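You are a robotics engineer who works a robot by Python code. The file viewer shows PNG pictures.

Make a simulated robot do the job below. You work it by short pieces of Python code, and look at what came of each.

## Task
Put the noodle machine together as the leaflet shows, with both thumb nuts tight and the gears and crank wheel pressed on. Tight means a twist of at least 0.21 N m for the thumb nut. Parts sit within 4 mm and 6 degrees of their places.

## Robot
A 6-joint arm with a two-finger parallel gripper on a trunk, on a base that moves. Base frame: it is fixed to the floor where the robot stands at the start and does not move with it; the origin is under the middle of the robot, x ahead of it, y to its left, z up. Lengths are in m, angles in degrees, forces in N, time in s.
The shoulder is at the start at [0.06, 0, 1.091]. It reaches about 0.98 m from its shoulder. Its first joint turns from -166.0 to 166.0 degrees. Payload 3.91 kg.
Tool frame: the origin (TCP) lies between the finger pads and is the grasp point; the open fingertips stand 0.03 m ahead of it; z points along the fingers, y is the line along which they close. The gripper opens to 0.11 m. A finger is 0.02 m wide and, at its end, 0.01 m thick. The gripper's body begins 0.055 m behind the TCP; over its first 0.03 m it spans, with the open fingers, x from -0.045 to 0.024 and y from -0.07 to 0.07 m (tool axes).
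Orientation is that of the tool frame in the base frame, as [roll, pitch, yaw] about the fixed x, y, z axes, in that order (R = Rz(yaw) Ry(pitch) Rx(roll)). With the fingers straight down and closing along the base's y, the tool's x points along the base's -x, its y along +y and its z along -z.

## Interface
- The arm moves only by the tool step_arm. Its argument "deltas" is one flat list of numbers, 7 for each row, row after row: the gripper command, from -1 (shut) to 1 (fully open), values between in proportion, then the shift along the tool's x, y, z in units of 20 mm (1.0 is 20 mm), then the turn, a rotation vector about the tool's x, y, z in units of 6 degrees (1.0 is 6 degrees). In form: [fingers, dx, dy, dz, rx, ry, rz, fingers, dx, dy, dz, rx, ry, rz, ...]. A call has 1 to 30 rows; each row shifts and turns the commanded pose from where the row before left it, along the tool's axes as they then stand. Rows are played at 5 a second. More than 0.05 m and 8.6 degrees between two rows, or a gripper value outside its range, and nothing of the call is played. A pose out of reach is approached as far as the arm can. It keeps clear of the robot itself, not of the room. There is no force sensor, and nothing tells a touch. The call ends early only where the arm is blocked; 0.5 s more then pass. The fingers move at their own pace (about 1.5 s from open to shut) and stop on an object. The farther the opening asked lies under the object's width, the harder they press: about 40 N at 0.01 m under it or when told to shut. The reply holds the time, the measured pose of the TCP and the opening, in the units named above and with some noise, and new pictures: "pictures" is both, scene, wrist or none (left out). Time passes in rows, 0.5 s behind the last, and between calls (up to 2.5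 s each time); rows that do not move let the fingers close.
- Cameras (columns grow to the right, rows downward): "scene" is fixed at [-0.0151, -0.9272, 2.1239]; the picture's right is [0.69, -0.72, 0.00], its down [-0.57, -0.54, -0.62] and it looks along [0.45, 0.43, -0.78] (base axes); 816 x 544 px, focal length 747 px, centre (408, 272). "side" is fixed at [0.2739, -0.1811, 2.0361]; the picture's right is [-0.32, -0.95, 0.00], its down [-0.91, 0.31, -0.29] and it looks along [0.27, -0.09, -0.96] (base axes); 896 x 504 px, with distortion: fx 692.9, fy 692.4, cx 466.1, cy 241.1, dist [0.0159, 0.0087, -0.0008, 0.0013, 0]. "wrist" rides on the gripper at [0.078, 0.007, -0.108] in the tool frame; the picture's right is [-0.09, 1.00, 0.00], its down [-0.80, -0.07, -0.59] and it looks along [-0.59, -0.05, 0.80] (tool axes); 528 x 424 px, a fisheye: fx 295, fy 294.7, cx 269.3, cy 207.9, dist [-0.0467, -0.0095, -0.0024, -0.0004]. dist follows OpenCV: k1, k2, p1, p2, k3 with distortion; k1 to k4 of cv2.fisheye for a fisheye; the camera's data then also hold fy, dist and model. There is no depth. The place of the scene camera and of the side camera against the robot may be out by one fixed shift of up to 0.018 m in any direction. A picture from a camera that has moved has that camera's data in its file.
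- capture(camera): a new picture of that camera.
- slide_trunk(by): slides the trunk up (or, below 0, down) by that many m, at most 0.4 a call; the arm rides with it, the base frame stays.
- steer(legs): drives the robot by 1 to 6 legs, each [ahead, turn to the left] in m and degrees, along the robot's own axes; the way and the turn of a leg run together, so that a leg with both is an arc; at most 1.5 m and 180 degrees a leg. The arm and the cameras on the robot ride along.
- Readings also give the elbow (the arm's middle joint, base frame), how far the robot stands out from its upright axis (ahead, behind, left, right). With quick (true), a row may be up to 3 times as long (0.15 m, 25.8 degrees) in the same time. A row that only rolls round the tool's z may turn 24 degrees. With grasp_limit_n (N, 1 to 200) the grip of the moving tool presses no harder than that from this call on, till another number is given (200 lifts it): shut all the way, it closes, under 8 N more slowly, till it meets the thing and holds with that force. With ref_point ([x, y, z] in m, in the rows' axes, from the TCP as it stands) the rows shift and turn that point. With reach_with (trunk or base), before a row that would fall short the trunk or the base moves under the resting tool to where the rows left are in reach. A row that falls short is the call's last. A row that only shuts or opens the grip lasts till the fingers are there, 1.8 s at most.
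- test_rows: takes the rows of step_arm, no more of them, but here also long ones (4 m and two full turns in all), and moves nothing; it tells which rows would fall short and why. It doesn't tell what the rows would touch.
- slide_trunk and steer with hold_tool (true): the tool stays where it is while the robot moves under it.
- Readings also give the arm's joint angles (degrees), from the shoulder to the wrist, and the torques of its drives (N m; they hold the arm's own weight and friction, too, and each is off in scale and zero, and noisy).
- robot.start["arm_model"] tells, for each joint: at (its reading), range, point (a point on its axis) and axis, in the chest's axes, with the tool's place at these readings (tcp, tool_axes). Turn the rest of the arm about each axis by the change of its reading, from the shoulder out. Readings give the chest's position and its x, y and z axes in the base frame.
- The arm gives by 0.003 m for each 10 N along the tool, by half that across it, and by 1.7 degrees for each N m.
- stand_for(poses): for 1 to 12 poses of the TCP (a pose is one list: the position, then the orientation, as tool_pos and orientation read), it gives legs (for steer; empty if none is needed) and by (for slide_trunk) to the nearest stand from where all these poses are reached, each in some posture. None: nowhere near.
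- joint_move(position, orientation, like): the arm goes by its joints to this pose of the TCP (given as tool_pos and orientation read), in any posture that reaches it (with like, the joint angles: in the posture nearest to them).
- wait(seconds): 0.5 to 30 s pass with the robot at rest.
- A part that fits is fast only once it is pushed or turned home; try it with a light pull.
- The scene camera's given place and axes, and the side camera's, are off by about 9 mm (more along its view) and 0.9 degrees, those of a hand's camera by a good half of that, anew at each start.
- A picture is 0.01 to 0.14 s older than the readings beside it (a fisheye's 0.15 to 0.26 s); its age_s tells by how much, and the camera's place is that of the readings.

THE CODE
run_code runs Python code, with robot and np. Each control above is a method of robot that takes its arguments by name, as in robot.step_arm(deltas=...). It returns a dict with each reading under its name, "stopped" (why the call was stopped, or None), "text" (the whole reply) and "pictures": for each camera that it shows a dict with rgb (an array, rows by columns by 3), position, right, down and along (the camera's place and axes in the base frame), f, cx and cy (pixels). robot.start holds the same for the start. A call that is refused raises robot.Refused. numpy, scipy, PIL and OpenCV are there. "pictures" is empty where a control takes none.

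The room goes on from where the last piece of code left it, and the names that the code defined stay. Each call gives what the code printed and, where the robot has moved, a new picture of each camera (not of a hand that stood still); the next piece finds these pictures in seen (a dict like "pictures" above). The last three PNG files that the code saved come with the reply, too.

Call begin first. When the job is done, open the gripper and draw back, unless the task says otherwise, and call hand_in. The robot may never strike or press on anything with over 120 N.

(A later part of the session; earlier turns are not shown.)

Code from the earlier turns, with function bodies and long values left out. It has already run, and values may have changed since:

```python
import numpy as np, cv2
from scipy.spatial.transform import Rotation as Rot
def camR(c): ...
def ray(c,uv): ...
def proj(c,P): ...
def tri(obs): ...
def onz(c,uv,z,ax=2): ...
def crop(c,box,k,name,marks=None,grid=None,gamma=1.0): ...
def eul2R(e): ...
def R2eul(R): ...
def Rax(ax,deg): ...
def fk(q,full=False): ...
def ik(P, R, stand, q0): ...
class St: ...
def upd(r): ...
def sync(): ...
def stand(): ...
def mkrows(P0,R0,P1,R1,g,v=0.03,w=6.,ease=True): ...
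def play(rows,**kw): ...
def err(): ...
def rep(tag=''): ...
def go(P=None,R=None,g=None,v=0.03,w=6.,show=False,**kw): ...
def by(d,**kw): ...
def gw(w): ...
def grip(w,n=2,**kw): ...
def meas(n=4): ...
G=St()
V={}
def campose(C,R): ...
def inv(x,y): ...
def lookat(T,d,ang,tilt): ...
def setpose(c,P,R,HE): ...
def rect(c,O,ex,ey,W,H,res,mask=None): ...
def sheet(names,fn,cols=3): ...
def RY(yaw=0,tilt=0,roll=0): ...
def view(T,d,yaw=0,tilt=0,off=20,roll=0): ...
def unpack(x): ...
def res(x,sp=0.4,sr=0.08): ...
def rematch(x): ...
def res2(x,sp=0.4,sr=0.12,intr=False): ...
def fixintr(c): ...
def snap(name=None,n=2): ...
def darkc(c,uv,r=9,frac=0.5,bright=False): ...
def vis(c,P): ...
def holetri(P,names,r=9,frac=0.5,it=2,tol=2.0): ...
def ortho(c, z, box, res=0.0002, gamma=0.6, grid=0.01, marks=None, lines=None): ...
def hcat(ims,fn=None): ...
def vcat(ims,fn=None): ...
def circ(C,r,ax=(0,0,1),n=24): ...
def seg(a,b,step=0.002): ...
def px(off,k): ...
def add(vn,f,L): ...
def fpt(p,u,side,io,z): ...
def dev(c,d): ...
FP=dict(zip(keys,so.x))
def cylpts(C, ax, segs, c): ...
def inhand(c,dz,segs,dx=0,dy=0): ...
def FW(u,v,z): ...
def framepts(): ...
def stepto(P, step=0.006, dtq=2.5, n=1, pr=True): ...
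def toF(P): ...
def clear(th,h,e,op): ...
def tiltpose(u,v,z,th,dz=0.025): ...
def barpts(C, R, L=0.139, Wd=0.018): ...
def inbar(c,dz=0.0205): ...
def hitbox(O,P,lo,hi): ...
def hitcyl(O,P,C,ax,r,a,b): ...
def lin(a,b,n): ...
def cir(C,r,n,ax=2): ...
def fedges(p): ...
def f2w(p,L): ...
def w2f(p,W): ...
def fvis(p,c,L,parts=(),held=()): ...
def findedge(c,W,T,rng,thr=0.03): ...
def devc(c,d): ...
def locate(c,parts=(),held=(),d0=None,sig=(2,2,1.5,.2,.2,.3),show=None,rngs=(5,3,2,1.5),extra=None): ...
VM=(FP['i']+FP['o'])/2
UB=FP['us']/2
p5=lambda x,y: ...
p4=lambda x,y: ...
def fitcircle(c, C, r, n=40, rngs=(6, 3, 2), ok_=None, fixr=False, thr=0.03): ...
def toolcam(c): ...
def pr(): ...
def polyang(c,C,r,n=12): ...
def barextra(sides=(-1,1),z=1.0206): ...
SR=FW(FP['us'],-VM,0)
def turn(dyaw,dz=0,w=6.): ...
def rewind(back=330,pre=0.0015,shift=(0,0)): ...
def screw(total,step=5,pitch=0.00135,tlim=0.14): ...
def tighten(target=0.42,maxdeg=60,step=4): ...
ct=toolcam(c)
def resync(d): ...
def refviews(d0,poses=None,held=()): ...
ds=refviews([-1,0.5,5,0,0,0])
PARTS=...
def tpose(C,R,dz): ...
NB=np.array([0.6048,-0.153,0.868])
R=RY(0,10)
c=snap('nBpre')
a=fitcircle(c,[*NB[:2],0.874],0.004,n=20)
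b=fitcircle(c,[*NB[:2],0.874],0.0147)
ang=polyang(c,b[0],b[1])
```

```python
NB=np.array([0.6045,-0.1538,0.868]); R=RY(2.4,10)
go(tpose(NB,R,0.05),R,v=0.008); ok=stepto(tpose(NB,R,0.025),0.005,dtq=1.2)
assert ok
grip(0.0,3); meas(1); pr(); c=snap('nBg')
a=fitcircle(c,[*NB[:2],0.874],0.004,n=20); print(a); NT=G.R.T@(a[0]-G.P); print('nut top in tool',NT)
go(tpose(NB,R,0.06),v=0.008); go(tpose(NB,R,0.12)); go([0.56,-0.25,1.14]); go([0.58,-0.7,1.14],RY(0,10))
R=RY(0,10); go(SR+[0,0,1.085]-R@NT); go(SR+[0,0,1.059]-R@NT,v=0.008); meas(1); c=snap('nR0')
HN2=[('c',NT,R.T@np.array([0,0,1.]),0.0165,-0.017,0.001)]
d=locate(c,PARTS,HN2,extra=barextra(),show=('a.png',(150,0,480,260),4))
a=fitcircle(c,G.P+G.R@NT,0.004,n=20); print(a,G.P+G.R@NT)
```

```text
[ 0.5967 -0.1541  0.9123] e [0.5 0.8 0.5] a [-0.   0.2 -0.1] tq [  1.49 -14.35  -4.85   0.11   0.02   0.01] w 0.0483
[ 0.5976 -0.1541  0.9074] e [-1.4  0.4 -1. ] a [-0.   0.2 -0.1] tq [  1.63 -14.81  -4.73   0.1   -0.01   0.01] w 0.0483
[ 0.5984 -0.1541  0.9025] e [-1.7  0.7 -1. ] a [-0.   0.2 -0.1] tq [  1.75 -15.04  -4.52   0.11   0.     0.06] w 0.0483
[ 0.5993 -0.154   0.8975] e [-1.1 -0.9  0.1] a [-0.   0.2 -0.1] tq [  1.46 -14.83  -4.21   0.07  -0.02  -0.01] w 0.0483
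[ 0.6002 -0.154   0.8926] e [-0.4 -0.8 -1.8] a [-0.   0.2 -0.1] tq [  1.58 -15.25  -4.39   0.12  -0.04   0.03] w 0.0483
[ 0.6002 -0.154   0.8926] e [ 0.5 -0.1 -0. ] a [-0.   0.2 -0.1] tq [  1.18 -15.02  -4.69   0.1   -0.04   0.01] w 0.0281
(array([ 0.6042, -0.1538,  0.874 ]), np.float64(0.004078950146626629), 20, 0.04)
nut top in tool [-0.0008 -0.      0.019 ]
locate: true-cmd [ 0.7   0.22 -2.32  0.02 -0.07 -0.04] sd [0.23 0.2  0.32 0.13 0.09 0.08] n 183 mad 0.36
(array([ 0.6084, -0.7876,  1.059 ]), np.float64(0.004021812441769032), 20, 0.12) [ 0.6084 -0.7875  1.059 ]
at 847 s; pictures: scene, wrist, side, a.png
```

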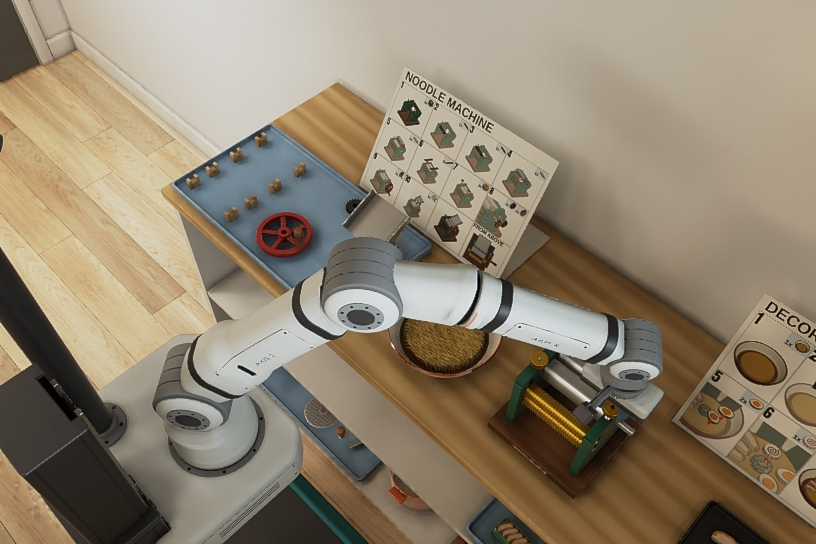

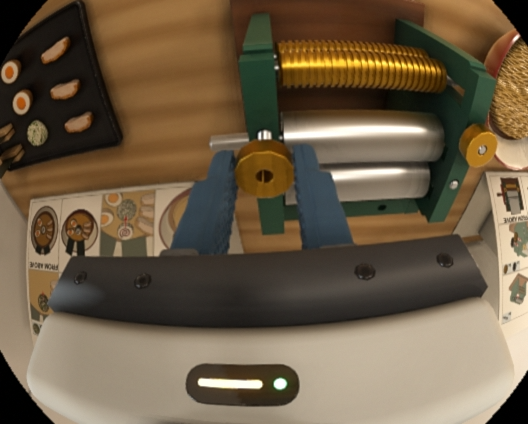

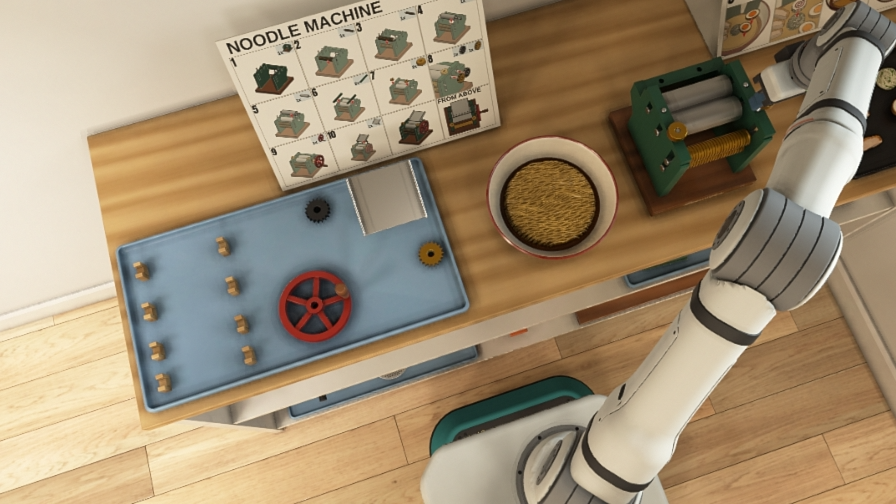

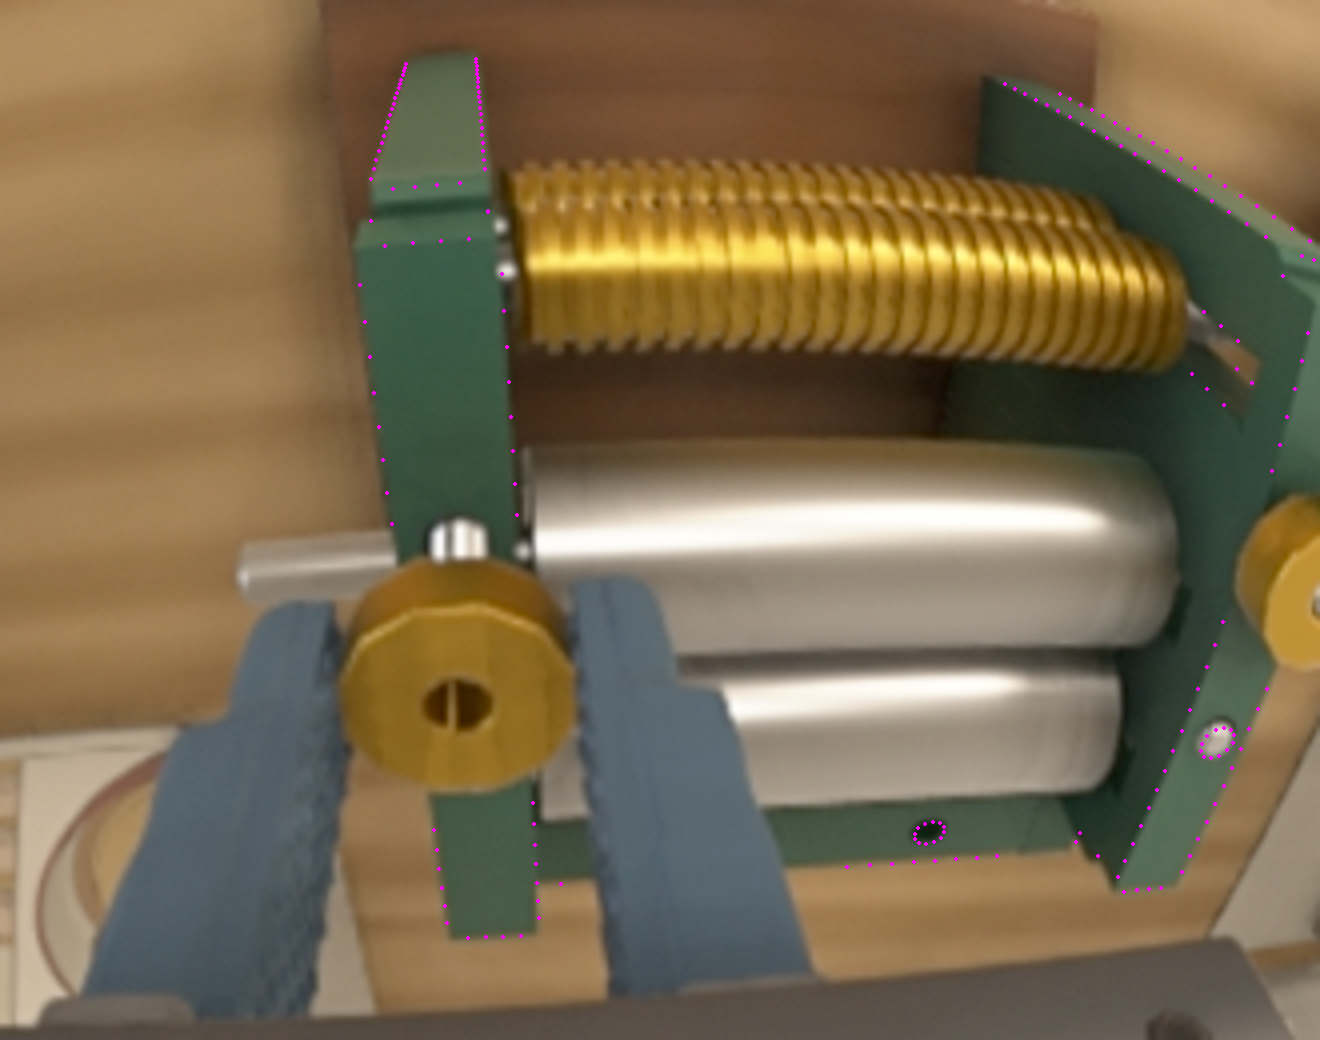

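```python
d=locate(c,PARTS,HN2)
for z in(1.0196,1.0206,1.0216,1.0226): print(z,end=' '); locate(c,PARTS,HN2,extra=barextra(z=z))
for z in(1.0196,1.0206,1.0216,1.0226): print(z,end=' '); locate(V['ref'],PARTS,d0=ds[-1],sig=(6,6,6,.25,.25,.5),extra=barextra(z=z))
```

```text
locate: true-cmd [ 1.61  0.05 -0.98 -0.01  0.17  0.25] sd [0.31 0.28 0.46 0.17 0.11 0.1 ] n 105 mad 0.19
1.0196 locate: true-cmd [ 0.7   0.28 -3.36 -0.03 -0.04 -0.04] sd [0.23 0.19 0.3  0.12 0.09 0.08] n 182 mad 0.32
1.0206 locate: true-cmd [ 0.7   0.22 -2.32  0.02 -0.07 -0.04] sd [0.23 0.2  0.32 0.13 0.09 0.08] n 183 mad 0.36
1.0216 locate: true-cmd [ 0.85  0.31 -1.37 -0.04  0.02 -0.01] sd [0.22 0.18 0.29 0.12 0.08 0.07] n 188 mad 0.24
1.0226 locate: true-cmd [ 1.01  0.58 -0.3  -0.2   0.15 -0.01] sd [0.24 0.2  0.32 0.14 0.08 0.07] n 190 mad 0.24
1.0196 locate: true-cmd [-1.56 -0.55  2.99  0.38 -0.22  0.03] sd [0.32 0.37 0.23 0.18 0.13 0.06] n 226 mad 0.23
1.0206 locate: true-cmd [-1.17 -0.29  3.76  0.21 -0.01  0.05] sd [0.29 0.31 0.19 0.15 0.12 0.05] n 229 mad 0.23
1.0216 locate: true-cmd [-0.91 -0.05  4.44  0.06  0.14  0.05] sd [0.31 0.26 0.17 0.12 0.12 0.05] n 231 mad 0.23
1.0226 locate: true-cmd [-0.64  0.02  5.17 -0.    0.31  0.09] sd [0.33 0.27 0.19 0.13 0.13 0.05] n 230 mad 0.22
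at 847 s; pictures: none, as the robot has not moved
```

```python
go(SR+[0,0.035,1.059]-R@NT,v=0.008); meas(1); c=snap('nR1'); d1=locate(c,PARTS,HN2)
a=fitcircle(c,SR+[0,0,1.0371],0.0038,n=24,ok_=lambda P:P[:,0]>SR[0]-0.002); print(a,(a[0]-SR)*1000)
go(SR+[0.03,0,1.064]-R@NT,v=0.008); meas(1); c2=snap('nR2'); d2=locate(c2,PARTS,HN2)
a2=fitcircle(c2,SR+[0,0,1.0371],0.0038,n=24,ok_=lambda P:P[:,0]>SR[0]-0.002); print(a2,(a2[0]-SR)*1000)
u=proj(c,a[0]); u2=proj(c2,a2[0])
hcat([crop(c,(u[0]-30,u[1]-35,u[0]+30,u[1]+25),10,None,marks=proj(c,circ(a[0],a[1]))),crop(c2,(u2[0]-30,u2[1]-35,u2[0]+30,u2[1]+25),10,None,marks=proj(c2,circ(a2[0],a2[1])))],'a.png')
```

```text
locate: true-cmd [ 0.51 -0.7  -0.63  0.33 -0.14  0.05] sd [0.26 0.33 0.28 0.16 0.11 0.11] n 120 mad 0.2
(array([ 0.6083, -0.7871,  1.0371]), np.float64(0.0037113792256115437), 15, 0.13) [  -0.1241    0.3952 1037.1   ]
locate: true-cmd [ 0.71  0.83 -0.18  0.09 -0.06 -0.04] sd [0.24 0.26 0.44 0.16 0.1  0.1 ] n 97 mad 0.19
(array([ 0.6075, -0.7883,  1.0371]), np.float64(0.004111583942423163), 13, 0.07) [  -0.958    -0.7494 1037.1   ]
at 852 s; pictures: scene, wrist, side, a.png
```

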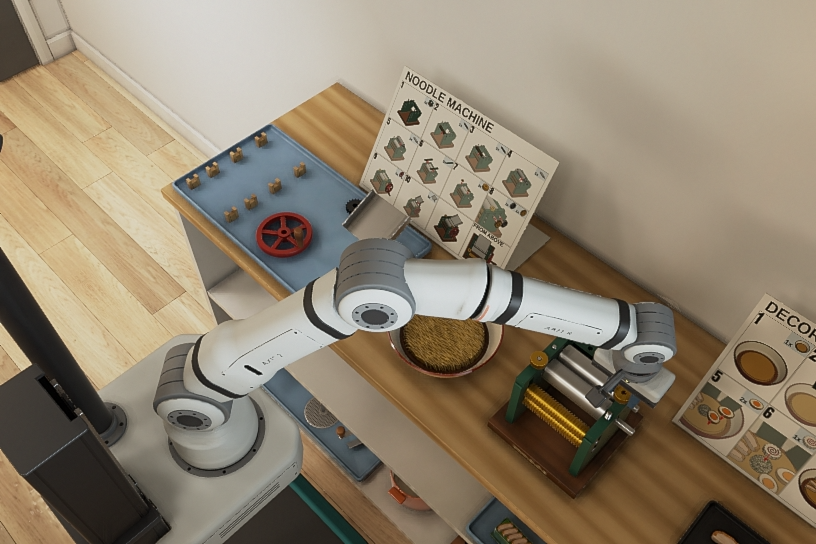

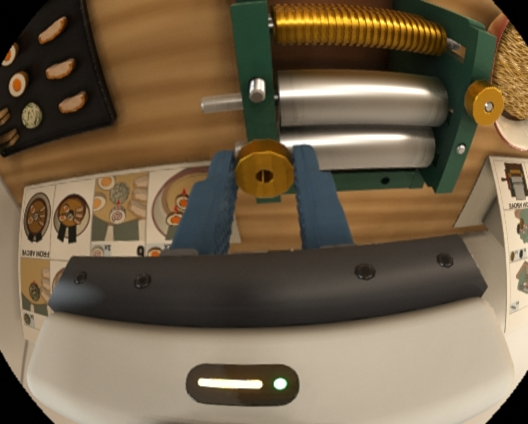

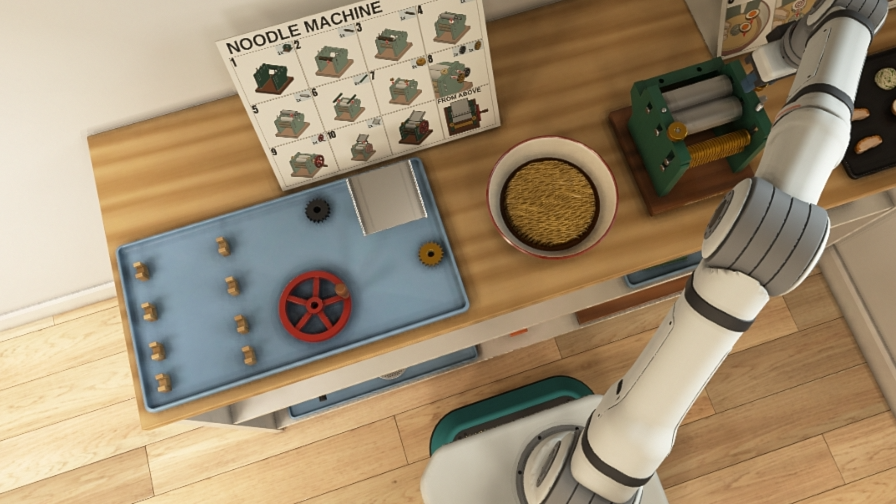

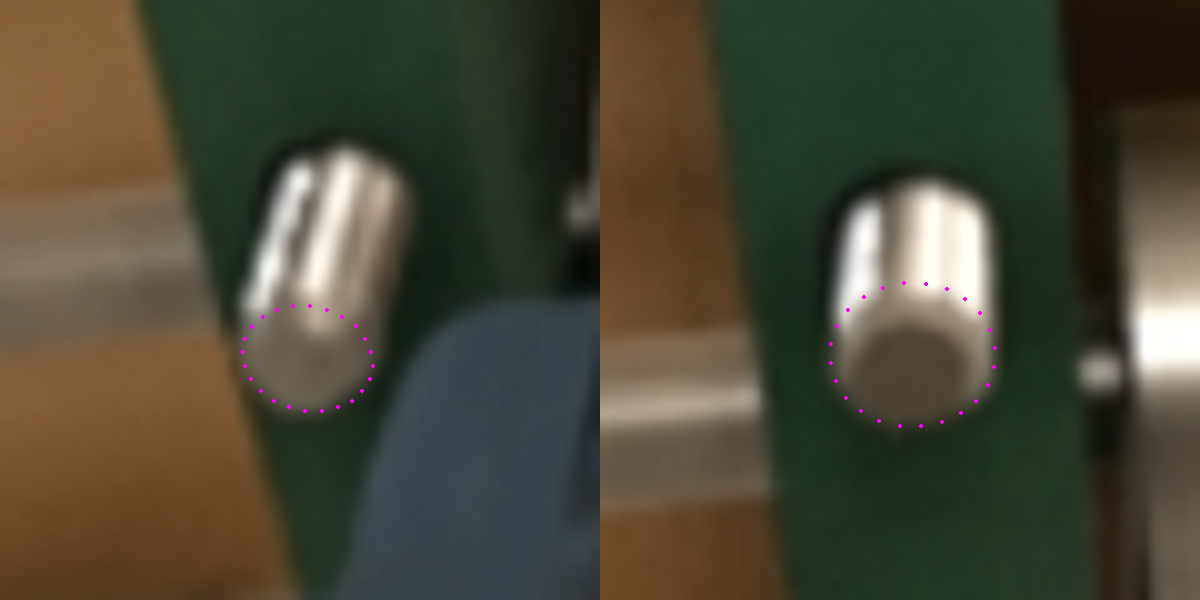

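```python
CR=SR+[-0.0008,-0.0001,0]
go(CR+[0,0,1.064]-R@NT,v=0.008); go(CR+[0,0,1.057]-R@NT,v=0.003); meas(1); c=snap('nR3'); d=locate(c,PARTS,HN2)
ok=stepto(CR+[0,0,1.0415]-R@NT,0.001,dtq=2.0)
c=snap('nR4'); d=locate(c,PARTS,HN2); crop(c,(200,100,330,220),6,'a.png'); print('nut top',G.P+G.R@NT)
```

```text
locate: true-cmd [ 1.07  0.03 -0.13 -0.01  0.18  0.2 ] sd [0.35 0.27 0.48 0.17 0.13 0.12] n 105 mad 0.22
[ 0.6036 -0.7876  1.0747] e [-2.2  0.6 -1.1] a [0.1 0.  0.1] tq [  1.88 -20.37  -9.12   0.31   0.03  -0.02] w 0.0281
[ 0.6036 -0.7876  1.0737] e [-2.7 -0.5 -0.5] a [0.1 0.  0.1] tq [  1.65 -20.45  -9.17   0.32   0.07   0.01] w 0.0281
[ 0.6036 -0.7876  1.0727] e [-0.7  0.1 -1. ] a [0.1 0.  0.1] tq [  1.65 -20.57  -9.05   0.31   0.03   0.02] w 0.0281
[ 0.6036 -0.7876  1.0717] e [-0.5  0.  -0.4] a [0.1 0.  0.1] tq [  1.6  -20.62  -8.85   0.33   0.02  -0.01] w 0.0281
[ 0.6036 -0.7876  1.0708] e [-0.6  0.3  0.4] a [ 0.  -0.2  0.1] tq [  1.98 -18.63  -6.71   0.07   0.76   0.04] w 0.0281
[ 0.6036 -0.7876  1.0698] e [-0.2  0.4 -2.1] a [ 0.  -0.   0.1] tq [  2.09 -21.12  -8.73   0.21   0.36  -0.01] w 0.0281
[ 0.6036 -0.7876  1.0688] e [-0.3  0.4 -1.1] a [ 0.  -0.3  0.1] tq [  3.05 -19.99  -7.69  -0.3    0.6    0.03] w 0.0281
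[ 0.6036 -0.7876  1.0679] e [-2.4  1.  -0.1] a [ 0.  -0.3  0.1] tq [  3.15 -19.49  -7.52  -0.36   0.61   0.06] w 0.0281
[ 0.6036 -0.7876  1.0669] e [-0.6 -0.4 -0. ] a [ 0.  -0.3  0.1] tq [  3.17 -19.75  -7.67  -0.39   0.57   0.02] w 0.0281
[ 0.6036 -0.7876  1.0659] e [ 0.5 -0.7 -0.7] a [ 0.  -0.3  0.1] tq [  3.18 -19.41  -7.38  -0.43   0.58  -0.02] w 0.0281
[ 0.6036 -0.7876  1.065 ] e [ 0.2 -0.7  0.1] a [ 0.  -0.3  0.1] tq [  3.09 -19.46  -7.66  -0.38   0.62   0.03] w 0.0281
[ 0.6036 -0.7876  1.064 ] e [-0.2  0.2  0.3] a [ 0.  -0.3  0.1] tq [  3.37 -19.82  -7.85  -0.37   0.56   0.04] w 0.0281
[ 0.6036 -0.7876  1.063 ] e [ 1.  -0.1 -1.4] a [-0.  -0.3  0. ] tq [  3.32 -20.81  -7.86  -0.57   0.8    0.04] w 0.0281
[ 0.6036 -0.7876  1.0621] e [ 1.  -0.1 -0.5] a [ 0.  -0.3  0.1] tq [  3.28 -19.89  -7.63  -0.42   0.55   0.03] w 0.0281
[ 0.6036 -0.7876  1.0611] e [ 1.  -0.1  0.5] a [ 0.  -0.3  0.1] tq [  3.46 -18.81  -6.81  -0.52   0.65   0.04] w 0.0281
[ 0.6036 -0.7876  1.0601] e [1.  0.  1.5] a [ 0.  -0.3  0.1] tq [  3.64 -17.89  -5.84  -0.51   0.61  -0.04] w 0.0281
contact
locate: true-cmd [ 2.21 -0.35  0.43  0.34 -0.1   0.19] sd [0.32 0.2  0.34 0.15 0.11 0.1 ] n 124 mad 0.25
nut top [ 0.6076 -0.7876  1.0415]
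at 871 s; pictures: scene, wrist, side, a.png
```

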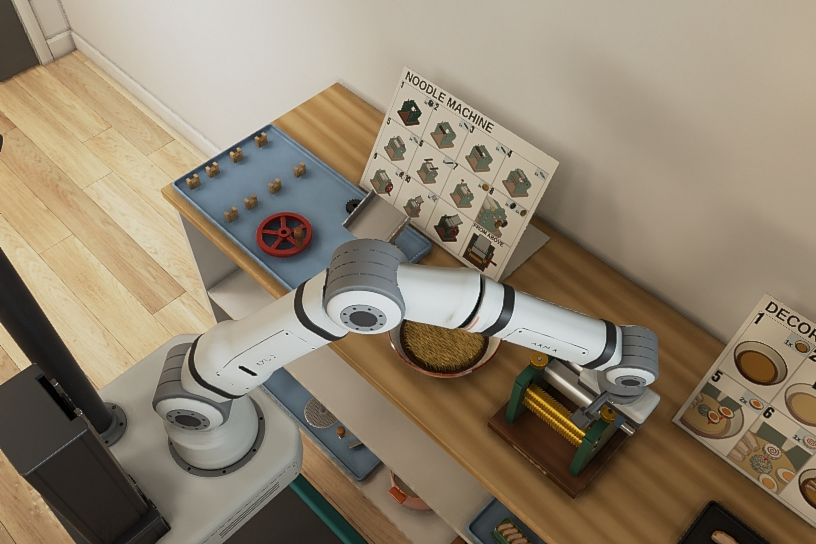

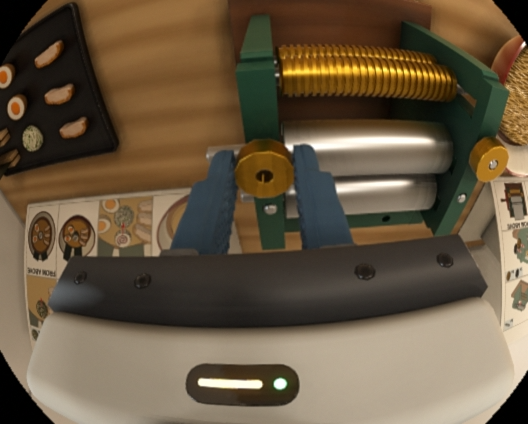

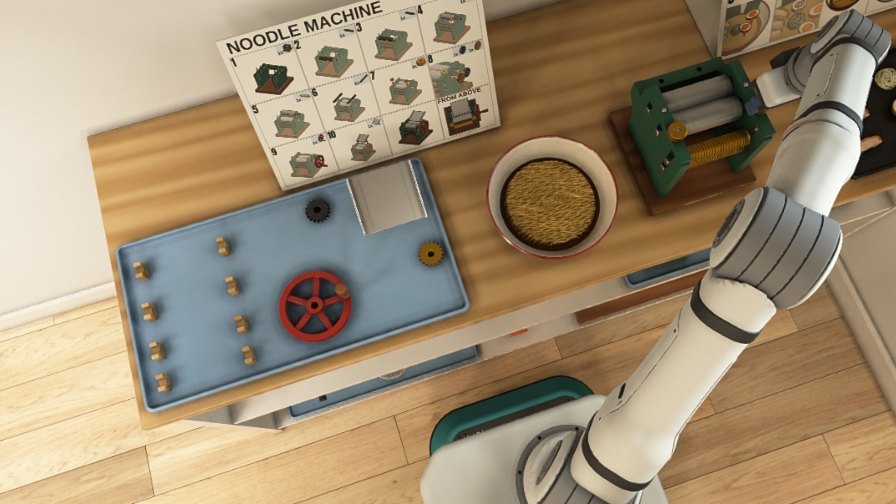

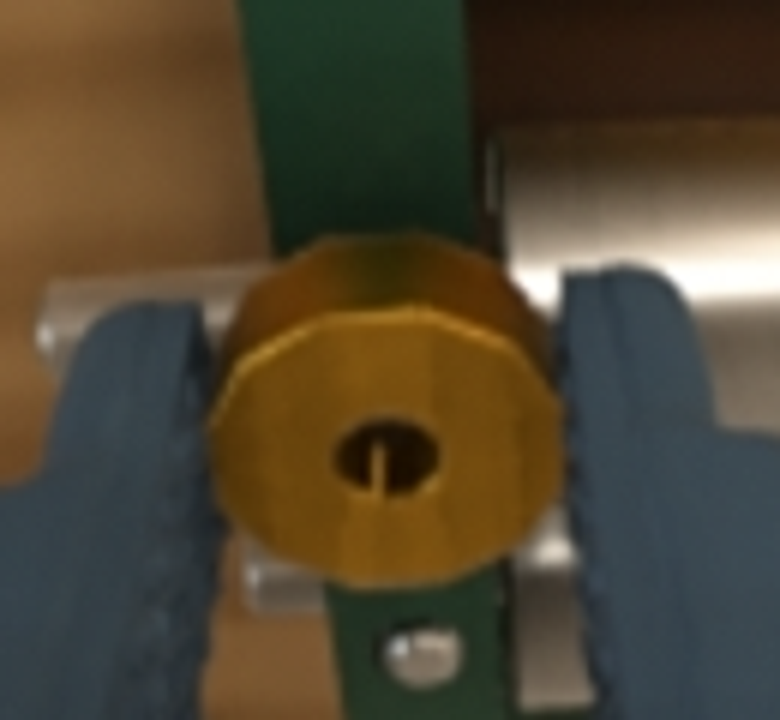

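```python
by([0.0007,0,0.0008]); grip(0.044,3); by([0,0,0.025],v=0.008)
PARTS.append(('c',(FP['us'],-VM,0),(0,0,1),0.0165,1.02,1.044))
go(SR+[0,0,1.09],RY(0),w=4); go(SR+[0,0,1.075],v=0.005); meas(1); c=snap('nR5'); d=locate(c,PARTS)
a=fitcircle(c,SR+[0,0,1.0425],0.004,n=20); b=fitcircle(c,SR+[0,0,1.0425],0.0147,ok_=lambda P:abs(P[:,1]-SR[1])<0.013); print(a,b,polyang(c,b[0],b[1]))
G.yaw=0.; turn(120,w=15); meas(1); c2=snap('nR6'); d2=locate(c2,PARTS)
a2=fitcircle(c2,SR+[0,0,1.0425],0.004,n=20); b2=fitcircle(c2,SR+[0,0,1.0425],0.0147); print(a2,b2,polyang(c2,b2[0],b2[1])); rep()
hcat([crop(c,(200,90,330,210),5,None,marks=proj(c,np.r_[circ(a[0],a[1]),circ(b[0],b[1])])),crop(c2,(200,90,330,210),5,None,marks=proj(c2,np.r_[circ(a2[0],a2[1]),circ(b2[0],b2[1])]))],'a.png')
```

```text
locate: true-cmd [ 0.34  0.41 -2.73  0.21  0.25 -0.02] sd [0.25 0.33 0.43 0.2  0.12 0.11] n 83 mad 0.13
(array([ 0.6103, -0.7884,  1.0425]), np.float64(0.004070830598283464), 20, 0.07) (array([ 0.6102, -0.7882,  1.0425]), np.float64(0.015147326202058454), 28, 0.14) (np.float64(0.9), 0.175)
locate: true-cmd [-1.27 -0.19 -1.33  0.02  0.07 -0.02] sd [0.24 0.21 0.35 0.11 0.16 0.08] n 132 mad 0.16
(array([ 0.6095, -0.7865,  1.0425]), np.float64(0.0041174997929518875), 20, 0.07) (array([ 0.6094, -0.7866,  1.0425]), np.float64(0.015124349004023012), 40, 0.13) (np.float64(0.4), 0.174)
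 cmd [ 0.6084 -0.7875  1.075 ] err mm [-2.9 -0.9 -2. ] deg [-0.09 -0.05  0.1 ] w 0.0442 q [  47.   41.    0.   68.    0.   70. -168.] tq [  1.53 -21.56  -0.45  -8.53   0.13   0.11   0.1 ]
at 881 s; pictures: scene, wrist, side, a.png
```

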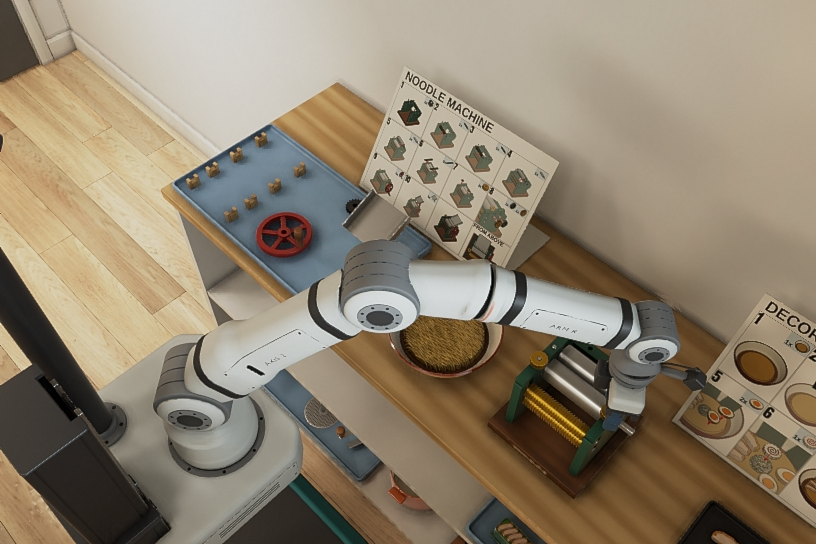

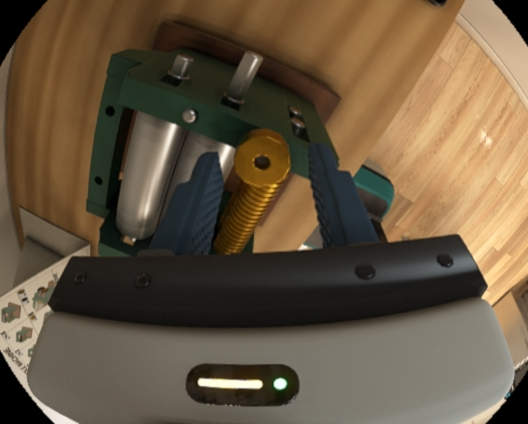

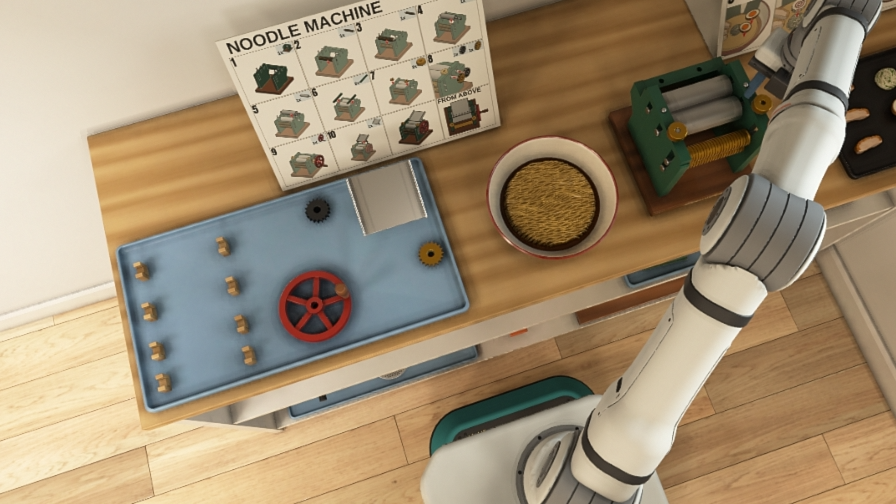

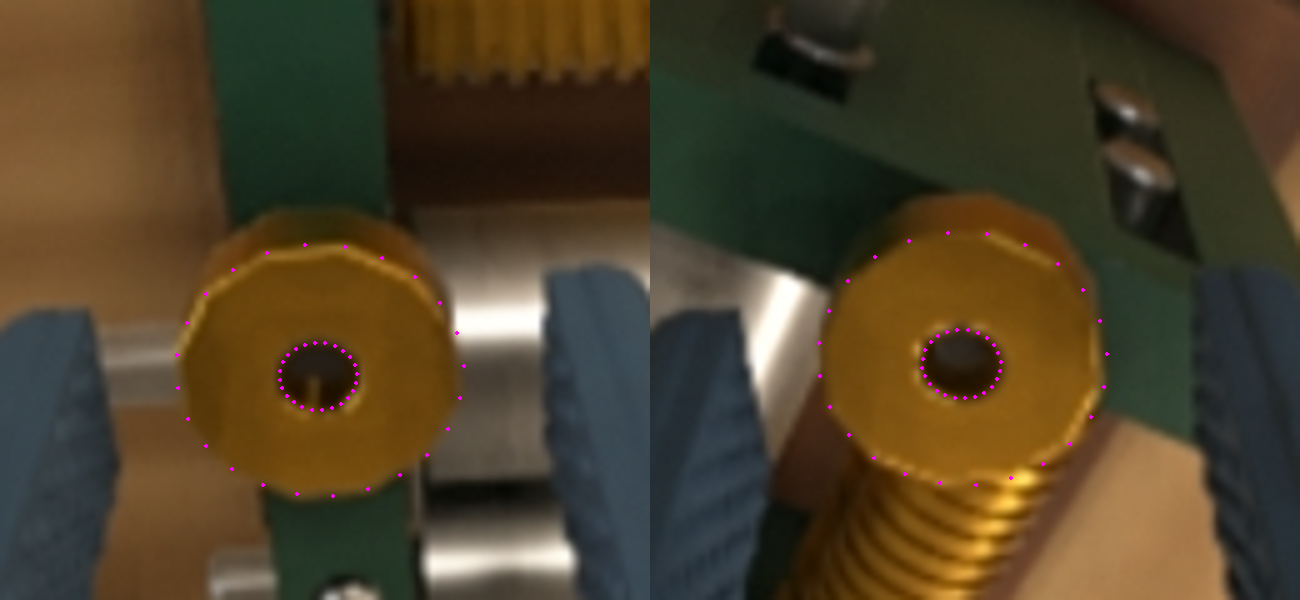

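```python
go([0.6097,-0.7878,1.075],v=0.003); go([0.6097,-0.7878,1.0625],v=0.003); meas(1); pr(); grip(0.0,3); meas(2); pr()
by([0,0,-0.0008])
def nutinhand():
    c=snap('nh'); ct=toolcam(c); a=fitcircle(ct,[0,0,0.019],0.004,n=20); print('nut in hand',a); return c
nutinhand()
def rewind(back=330):
    grip(0.042,3); turn(back,w=20); meas(1); pr(); grip(0.0,3); meas(1); pr(); by([0,0,-0.0004])
ok=screw(330,step=10); c=nutinhand(); ims=[crop(c,(220,125,310,215),5,None)]
for k in range(2):
    if not ok: break
    rewind(); ok=screw(330,step=10); c=nutinhand(); ims.append(crop(c,(220,125,310,215),5,None))
hcat(ims,'a.png')
```

```text
[ 0.6097 -0.7878  1.0625] e [-0.5 -0.8 -1.6] a [-0.1 -0.1  0. ] tq [  1.65 -21.53  -8.77   0.09   0.14   0.05] w 0.0442
[ 0.6097 -0.7878  1.0625] e [-0.6 -1.  -1.7] a [-0.1 -0.1  0. ] tq [  0.78 -21.35  -8.62   0.4    0.1    0.03] w 0.0284
nut in hand (array([-0.0004,  0.    ,  0.019 ]), np.float64(0.004174133338376218), 20, 0.05)
yaw -40 t7 0.065 [ 0.6097 -0.7878  1.0611] e [-2.3  0.  -1.1] a [ 0.1  0.1 -0. ] tq [  1.74 -21.13  -8.73   0.26   0.14   0.09] w 0.0284
yaw -200 t7 0.062 [ 0.6097 -0.7878  1.0605] e [-2.7  0.2 -0.5] a [-0.  -0.  -0.1] tq [  1.58 -22.55 -10.21   0.21  -0.01   0.03] w 0.0284
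nut in hand (array([-0.0003,  0.    ,  0.019 ]), np.float64(0.004191895812737093), 20, 0.12)
[ 0.6097 -0.7878  1.0605] e [-1.2  0.1 -1. ] a [-0.  -0.   0.1] tq [  1.56 -21.31  -8.46   0.1    0.13   0.08] w 0.0418
[ 0.6097 -0.7878  1.0605] e [-1.4 -0.2 -1.3] a [-0.  -0.   0.1] tq [  0.42 -20.97  -9.02   0.57   0.     0.05] w 0.0281
yaw -40 t7 0.059 [ 0.6097 -0.7878  1.0595] e [-2.2  1.   0.4] a [0.2 0.2 0.1] tq [  1.13 -22.88 -11.19   0.26  -0.9    0.02] w 0.0281
yaw -200 t7 0.056 [ 0.6097 -0.7878  1.0589] e [-0.6  0.9 -1. ] a [ 0.  -0.2 -0.2] tq [  1.33 -24.28 -12.06   0.23  -0.25   0.06] w 0.0281
nut in hand (array([-0.0005,  0.    ,  0.019 ]), np.float64(0.00426427073142133), 20, 0.09)
[ 0.6097 -0.7878  1.0588] e [-0.8 -0.6  1.3] a [ 0.2  0.2 -0.2] tq [  1.6  -21.54  -8.84   0.11   0.13   0.08] w 0.042
[ 0.6097 -0.7878  1.0588] e [-1.2 -0.8  2. ] a [ 0.1  0.2 -0.2] tq [  0.4  -21.04  -7.73   0.54   0.7    0.05] w 0.0283
yaw -40 t7 0.066 [ 0.6097 -0.7878  1.0578] e [-1.3  0.8  3.5] a [ 0.  -0.1  0. ] tq [ -0.05 -19.47  -7.19   0.94   0.41   0.04] w 0.0283
yaw -200 t7 0.06 [ 0.6097 -0.7878  1.0572] e [-0.1 -0.4  1.9] a [-0.1  0.1  0. ] tq [  1.46 -21.45  -8.28   0.2   -0.03   0.06] w 0.0283
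nut in hand (array([0.0002, 0.0003, 0.019 ]), np.float64(0.0038342573756069034), 20, 0.11)
at 974 s; pictures: scene, wrist, side, a.png
```

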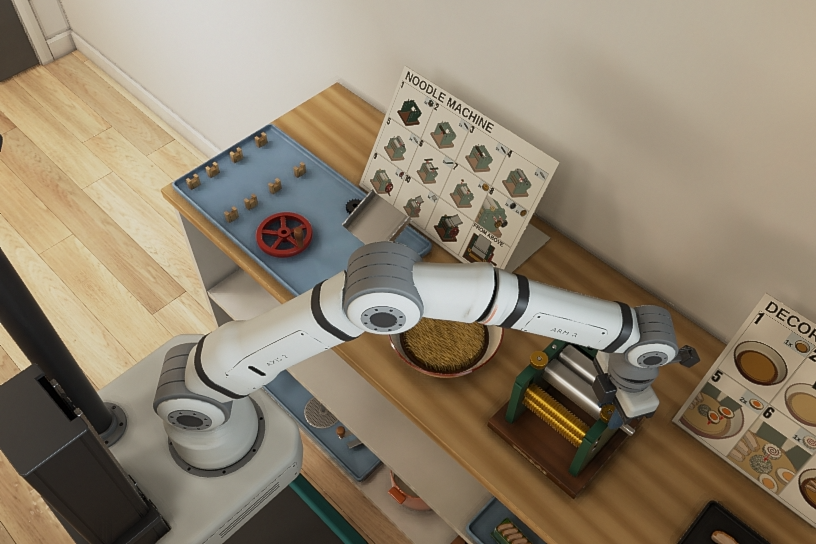

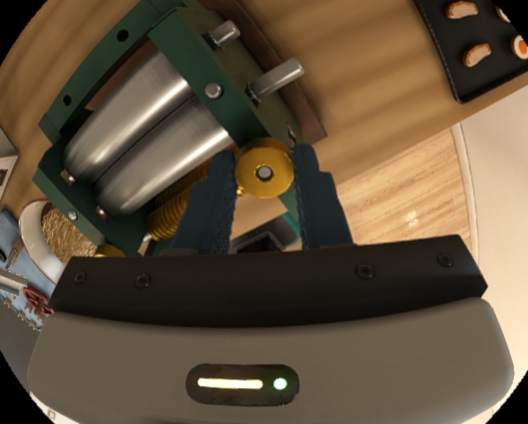

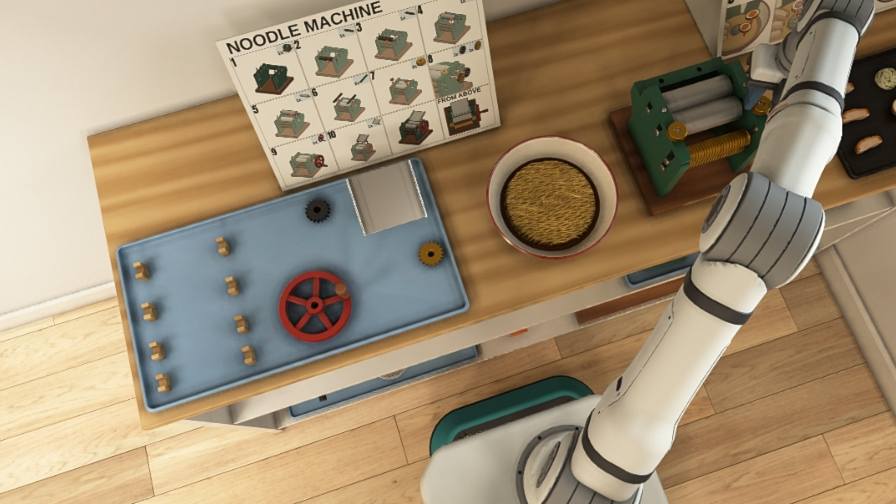

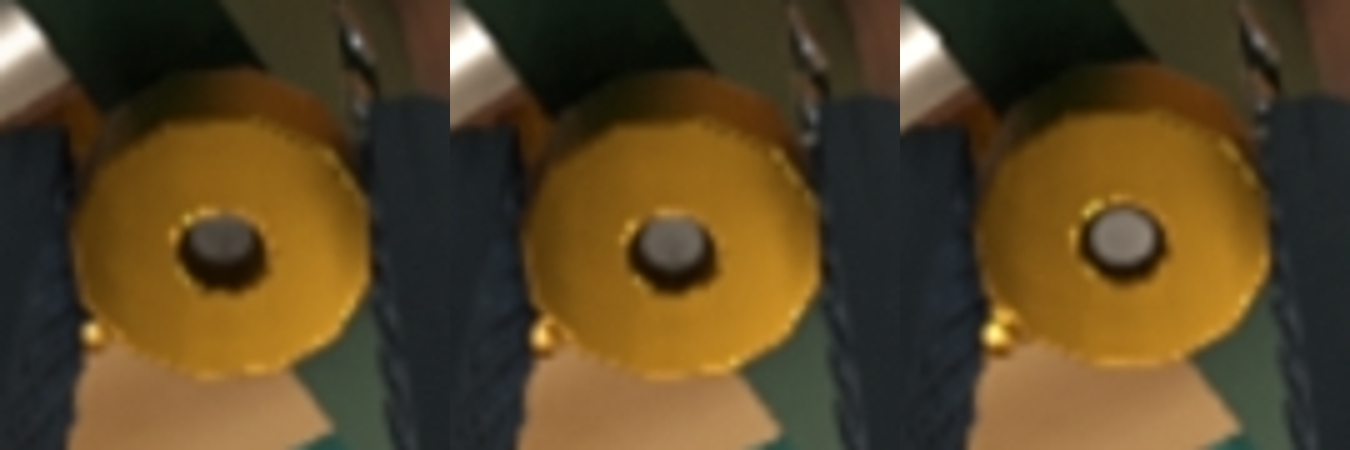

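```python
ims=[]
for k in range(3):
    rewind(); ok=screw(330,step=5); c=nutinhand(); ims.append(crop(c,(220,125,310,215),5,None))
    if not ok: break
hcat(ims,'a.png'); rep()
```

```text
[ 0.6097 -0.7878  1.0572] e [-0.7 -0.1  1.9] a [ 0.1  0.3 -0.1] tq [  1.71 -21.12  -8.52   0.09   0.1    0.08] w 0.0421
[ 0.6097 -0.7878  1.0572] e [-2.8  0.   2.6] a [ 0.1  0.3 -0.1] tq [  1.33 -21.22  -8.75   0.19   0.12   0.  ] w 0.0284
yaw 40 t7 0.072 [ 0.6097 -0.7878  1.0565] e [-3.3  0.   3. ] a [0.2 0.1 0.1] tq [  1.39 -21.15  -8.73   0.15   0.18   0.07] w 0.0284
yaw -40 t7 0.061 [ 0.6097 -0.7878  1.0562] e [-1.4  0.2  2.6] a [ 0.2 -0.1 -0.2] tq [  1.44 -24.49 -11.31   0.15  -0.36   0.08] w 0.0284
yaw -120 t7 0.057 [ 0.6097 -0.7878  1.0559] e [-1.1  0.3  2.6] a [ 0.  -0.1 -0.3] tq [  1.33 -24.29 -11.79   0.27  -0.22   0.02] w 0.0284
yaw -200 t7 0.07 [ 0.6097 -0.7878  1.0556] e [-1.4  0.4  3. ] a [-0.  -0.1  0.2] tq [  1.58 -24.58 -11.77   0.23  -0.27   0.09] w 0.0284
nut in hand (array([0.0005, 0.0001, 0.019 ]), np.float64(0.003059614317360671), 20, 0.03)
[ 0.6097 -0.7878  1.0556] e [-2.8  0.3  4.3] a [-0.   0.2  0. ] tq [  1.64 -21.12  -8.52   0.09   0.16   0.06] w 0.0421
[ 0.6097 -0.7878  1.0556] e [-1.9 -1.6  3.9] a [-0.1  0.3  0. ] tq [  0.2  -21.23  -8.76   0.62   0.06   0.05] w 0.0283
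yaw 40 t7 0.051 [ 0.6097 -0.7878  1.0549] e [-2.4 -1.6  4.3] a [0.4 0.  0. ] tq [  1.48 -20.11  -7.42   0.22   0.06   0.08] w 0.0283
torque at yaw -30.0 [0.11 0.16 0.18 0.26 0.29 0.29 0.3  0.35]
[ 0.6097 -0.7878  1.0546] e [-2.2 -0.2  3.9] a [ 0.2 -0.1 -0. ] tq [  1.52 -19.74  -7.29   0.25   0.2    0.19] w 0.0283
nut in hand (array([0.0011, 0.0007, 0.019 ]), np.float64(0.0034204752410204923), 20, 0.1)
 cmd [ 0.6097 -0.7878  1.0546] err mm [-2.2 -0.2  3.9] deg [ 0.17 -0.1  -0.05] w 0.0283 q [ 47.  42.   0.  69.   0.  69. -18.] tq [  1.52 -19.74  -0.48  -7.29   0.25   0.2    0.19]
at 1051 s; pictures: scene, wrist, side, a.png
```

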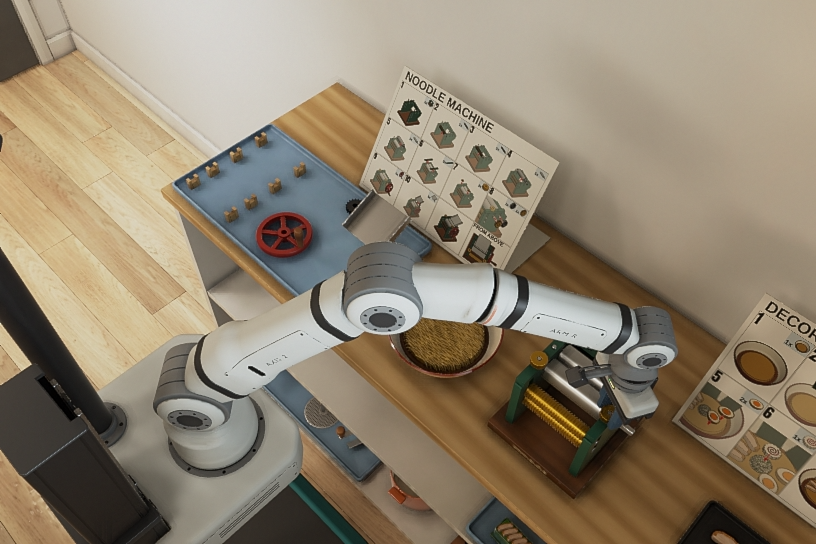

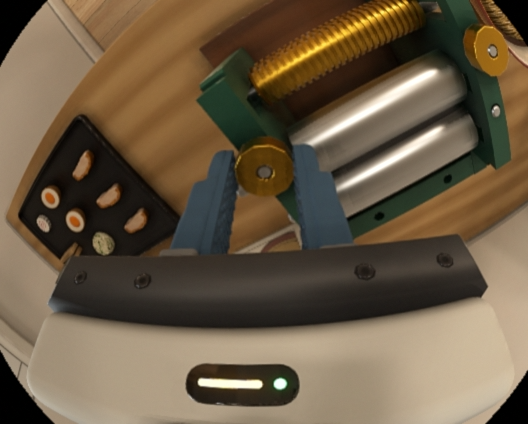

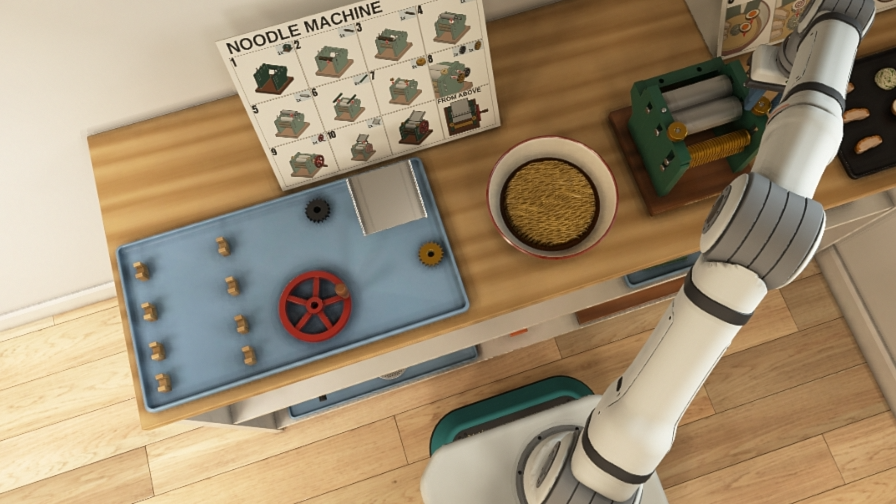

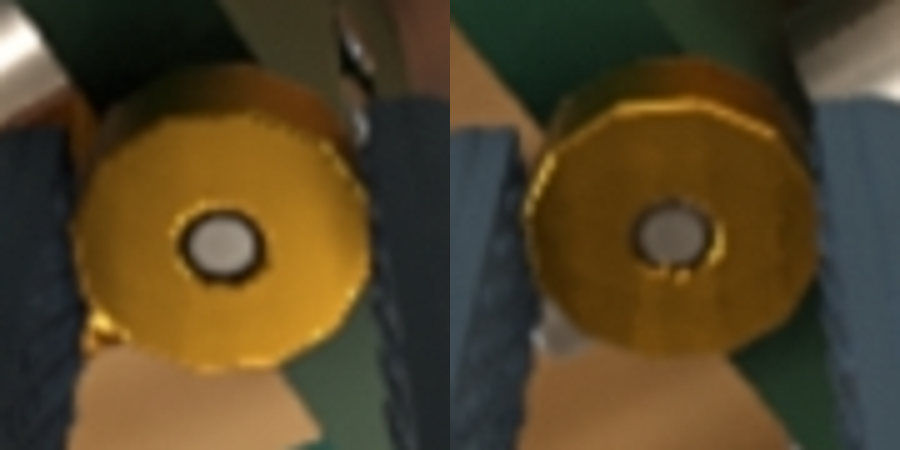

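```python
print(tighten(0.43))
c=snap('nR9'); ct=toolcam(c); b=fitcircle(ct,[0,0,0.022],0.0145,n=60,ok_=lambda P:abs(P[:,1])<0.011); print(b,polyang(ct,b[0],b[1]))
meas(2); grip(0.045,3); by([0,0,0.04],v=0.012); go(g=1.0)
PARTS[-1]=('c',(FP['us'],-VM,0),(0,0,1),0.0165,1.02,1.038)
def refviews(d0,poses=None,held=()):
    ds=[]
    for P,R in poses or [(FW(0,0,1.11),RY(0)),(FW(-0.02,0,1.11),RY(-90)),(FW(-0.02,0,1.11),RY(0)),(FW(-0.02,-0.04,1.11),RY(90,10))]:
        go(P,R,w=8); meas(1); c=snap('ref'); d=locate(c,PARTS,held,d0=d0,sig=(6,6,6,.25,.25,.5)); ds.append(d); pr()
    return np.array(ds)
ds=refviews([0,0,4,0,0,0]); print(ds.mean(0))
locate(V['ref'],PARTS,d0=ds[-1],sig=(6,6,6,.25,.25,.5),show=('a.png',(100,0,420,260),4))
```

```text
yaw -34.0 J7 -14.3 t7 0.35 w 0.0283 a [ 0.1 -0.2  0.1]
yaw -38.0 J7 -10.6 t7 0.41 w 0.0283 a [ 0.  -0.1  0.5]
yaw -42.0 J7 -6.6 t7 0.34 w 0.0283 a [ 0.  -0.3  0.5]
yaw -46.0 J7 -2.6 t7 0.41 w 0.0283 a [ 0.1 -0.1  0.5]
yaw -50.0 J7 1.4 t7 0.44 w 0.0283 a [-0.  -0.1  0.6]
yaw -54.0 J7 5.2 t7 0.41 w 0.0283 a [ 0.  -0.2  0.7]
yaw -58.0 J7 9.3 t7 0.52 w 0.0283 a [ 0.1 -0.3  0.6]
True
(array([0.0002, 0.    , 0.022 ]), np.float64(0.014740752553999155), 34, 0.12) (np.float64(-0.7), 0.176)
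locate: true-cmd [-1.12  0.22  4.8   0.01 -0.06 -0.12] sd [0.32 0.43 0.31 0.17 0.13 0.09] n 124 mad 0.16
[ 0.6558 -0.7162  1.11  ] e [-3.2  0.6  2.7] a [-0.   0.  -0.1] tq [  1.67 -20.38  -9.     0.14   0.21   0.06] w 0.1099
locate: true-cmd [-0.48  0.23  3.4  -0.23  0.06 -0.09] sd [0.32 0.45 0.3  0.2  0.14 0.06] n 118 mad 0.12
[ 0.6358 -0.7159  1.11  ] e [0.1 1.1 4.5] a [-0.1  0.1  0.1] tq [  1.67 -19.61  -8.62   0.16   0.18   0.01] w 0.1099
locate: true-cmd [-0.93 -0.06  4.72  0.05 -0.11 -0.06] sd [0.4  0.5  0.36 0.19 0.17 0.11] n 134 mad 0.23
[ 0.6358 -0.7159  1.11  ] e [-0.1  1.3  4.5] a [-0.1 -0.2 -0.3] tq [  1.42 -19.45  -8.77   0.13   0.22   0.08] w 0.1099
locate: true-cmd [-0.99  0.09  4.52  0.2  -0.07 -0.08] sd [0.33 0.33 0.26 0.14 0.14 0.06] n 172 mad 0.12
[ 0.6352 -0.7559  1.11  ] e [-2.  -0.7  3.4] a [ 0.1 -0.  -0.1] tq [  1.65 -21.95  -8.5    0.25   0.34   0.05] w 0.1099
[-0.8824  0.1219  4.3577  0.007  -0.0427 -0.0857]
locate: true-cmd [-0.99  0.09  4.52  0.2  -0.07 -0.08] sd [0.33 0.33 0.26 0.14 0.14 0.06] n 172 mad 0.12
at 1075 s; pictures: scene, wrist, side, a.png
```

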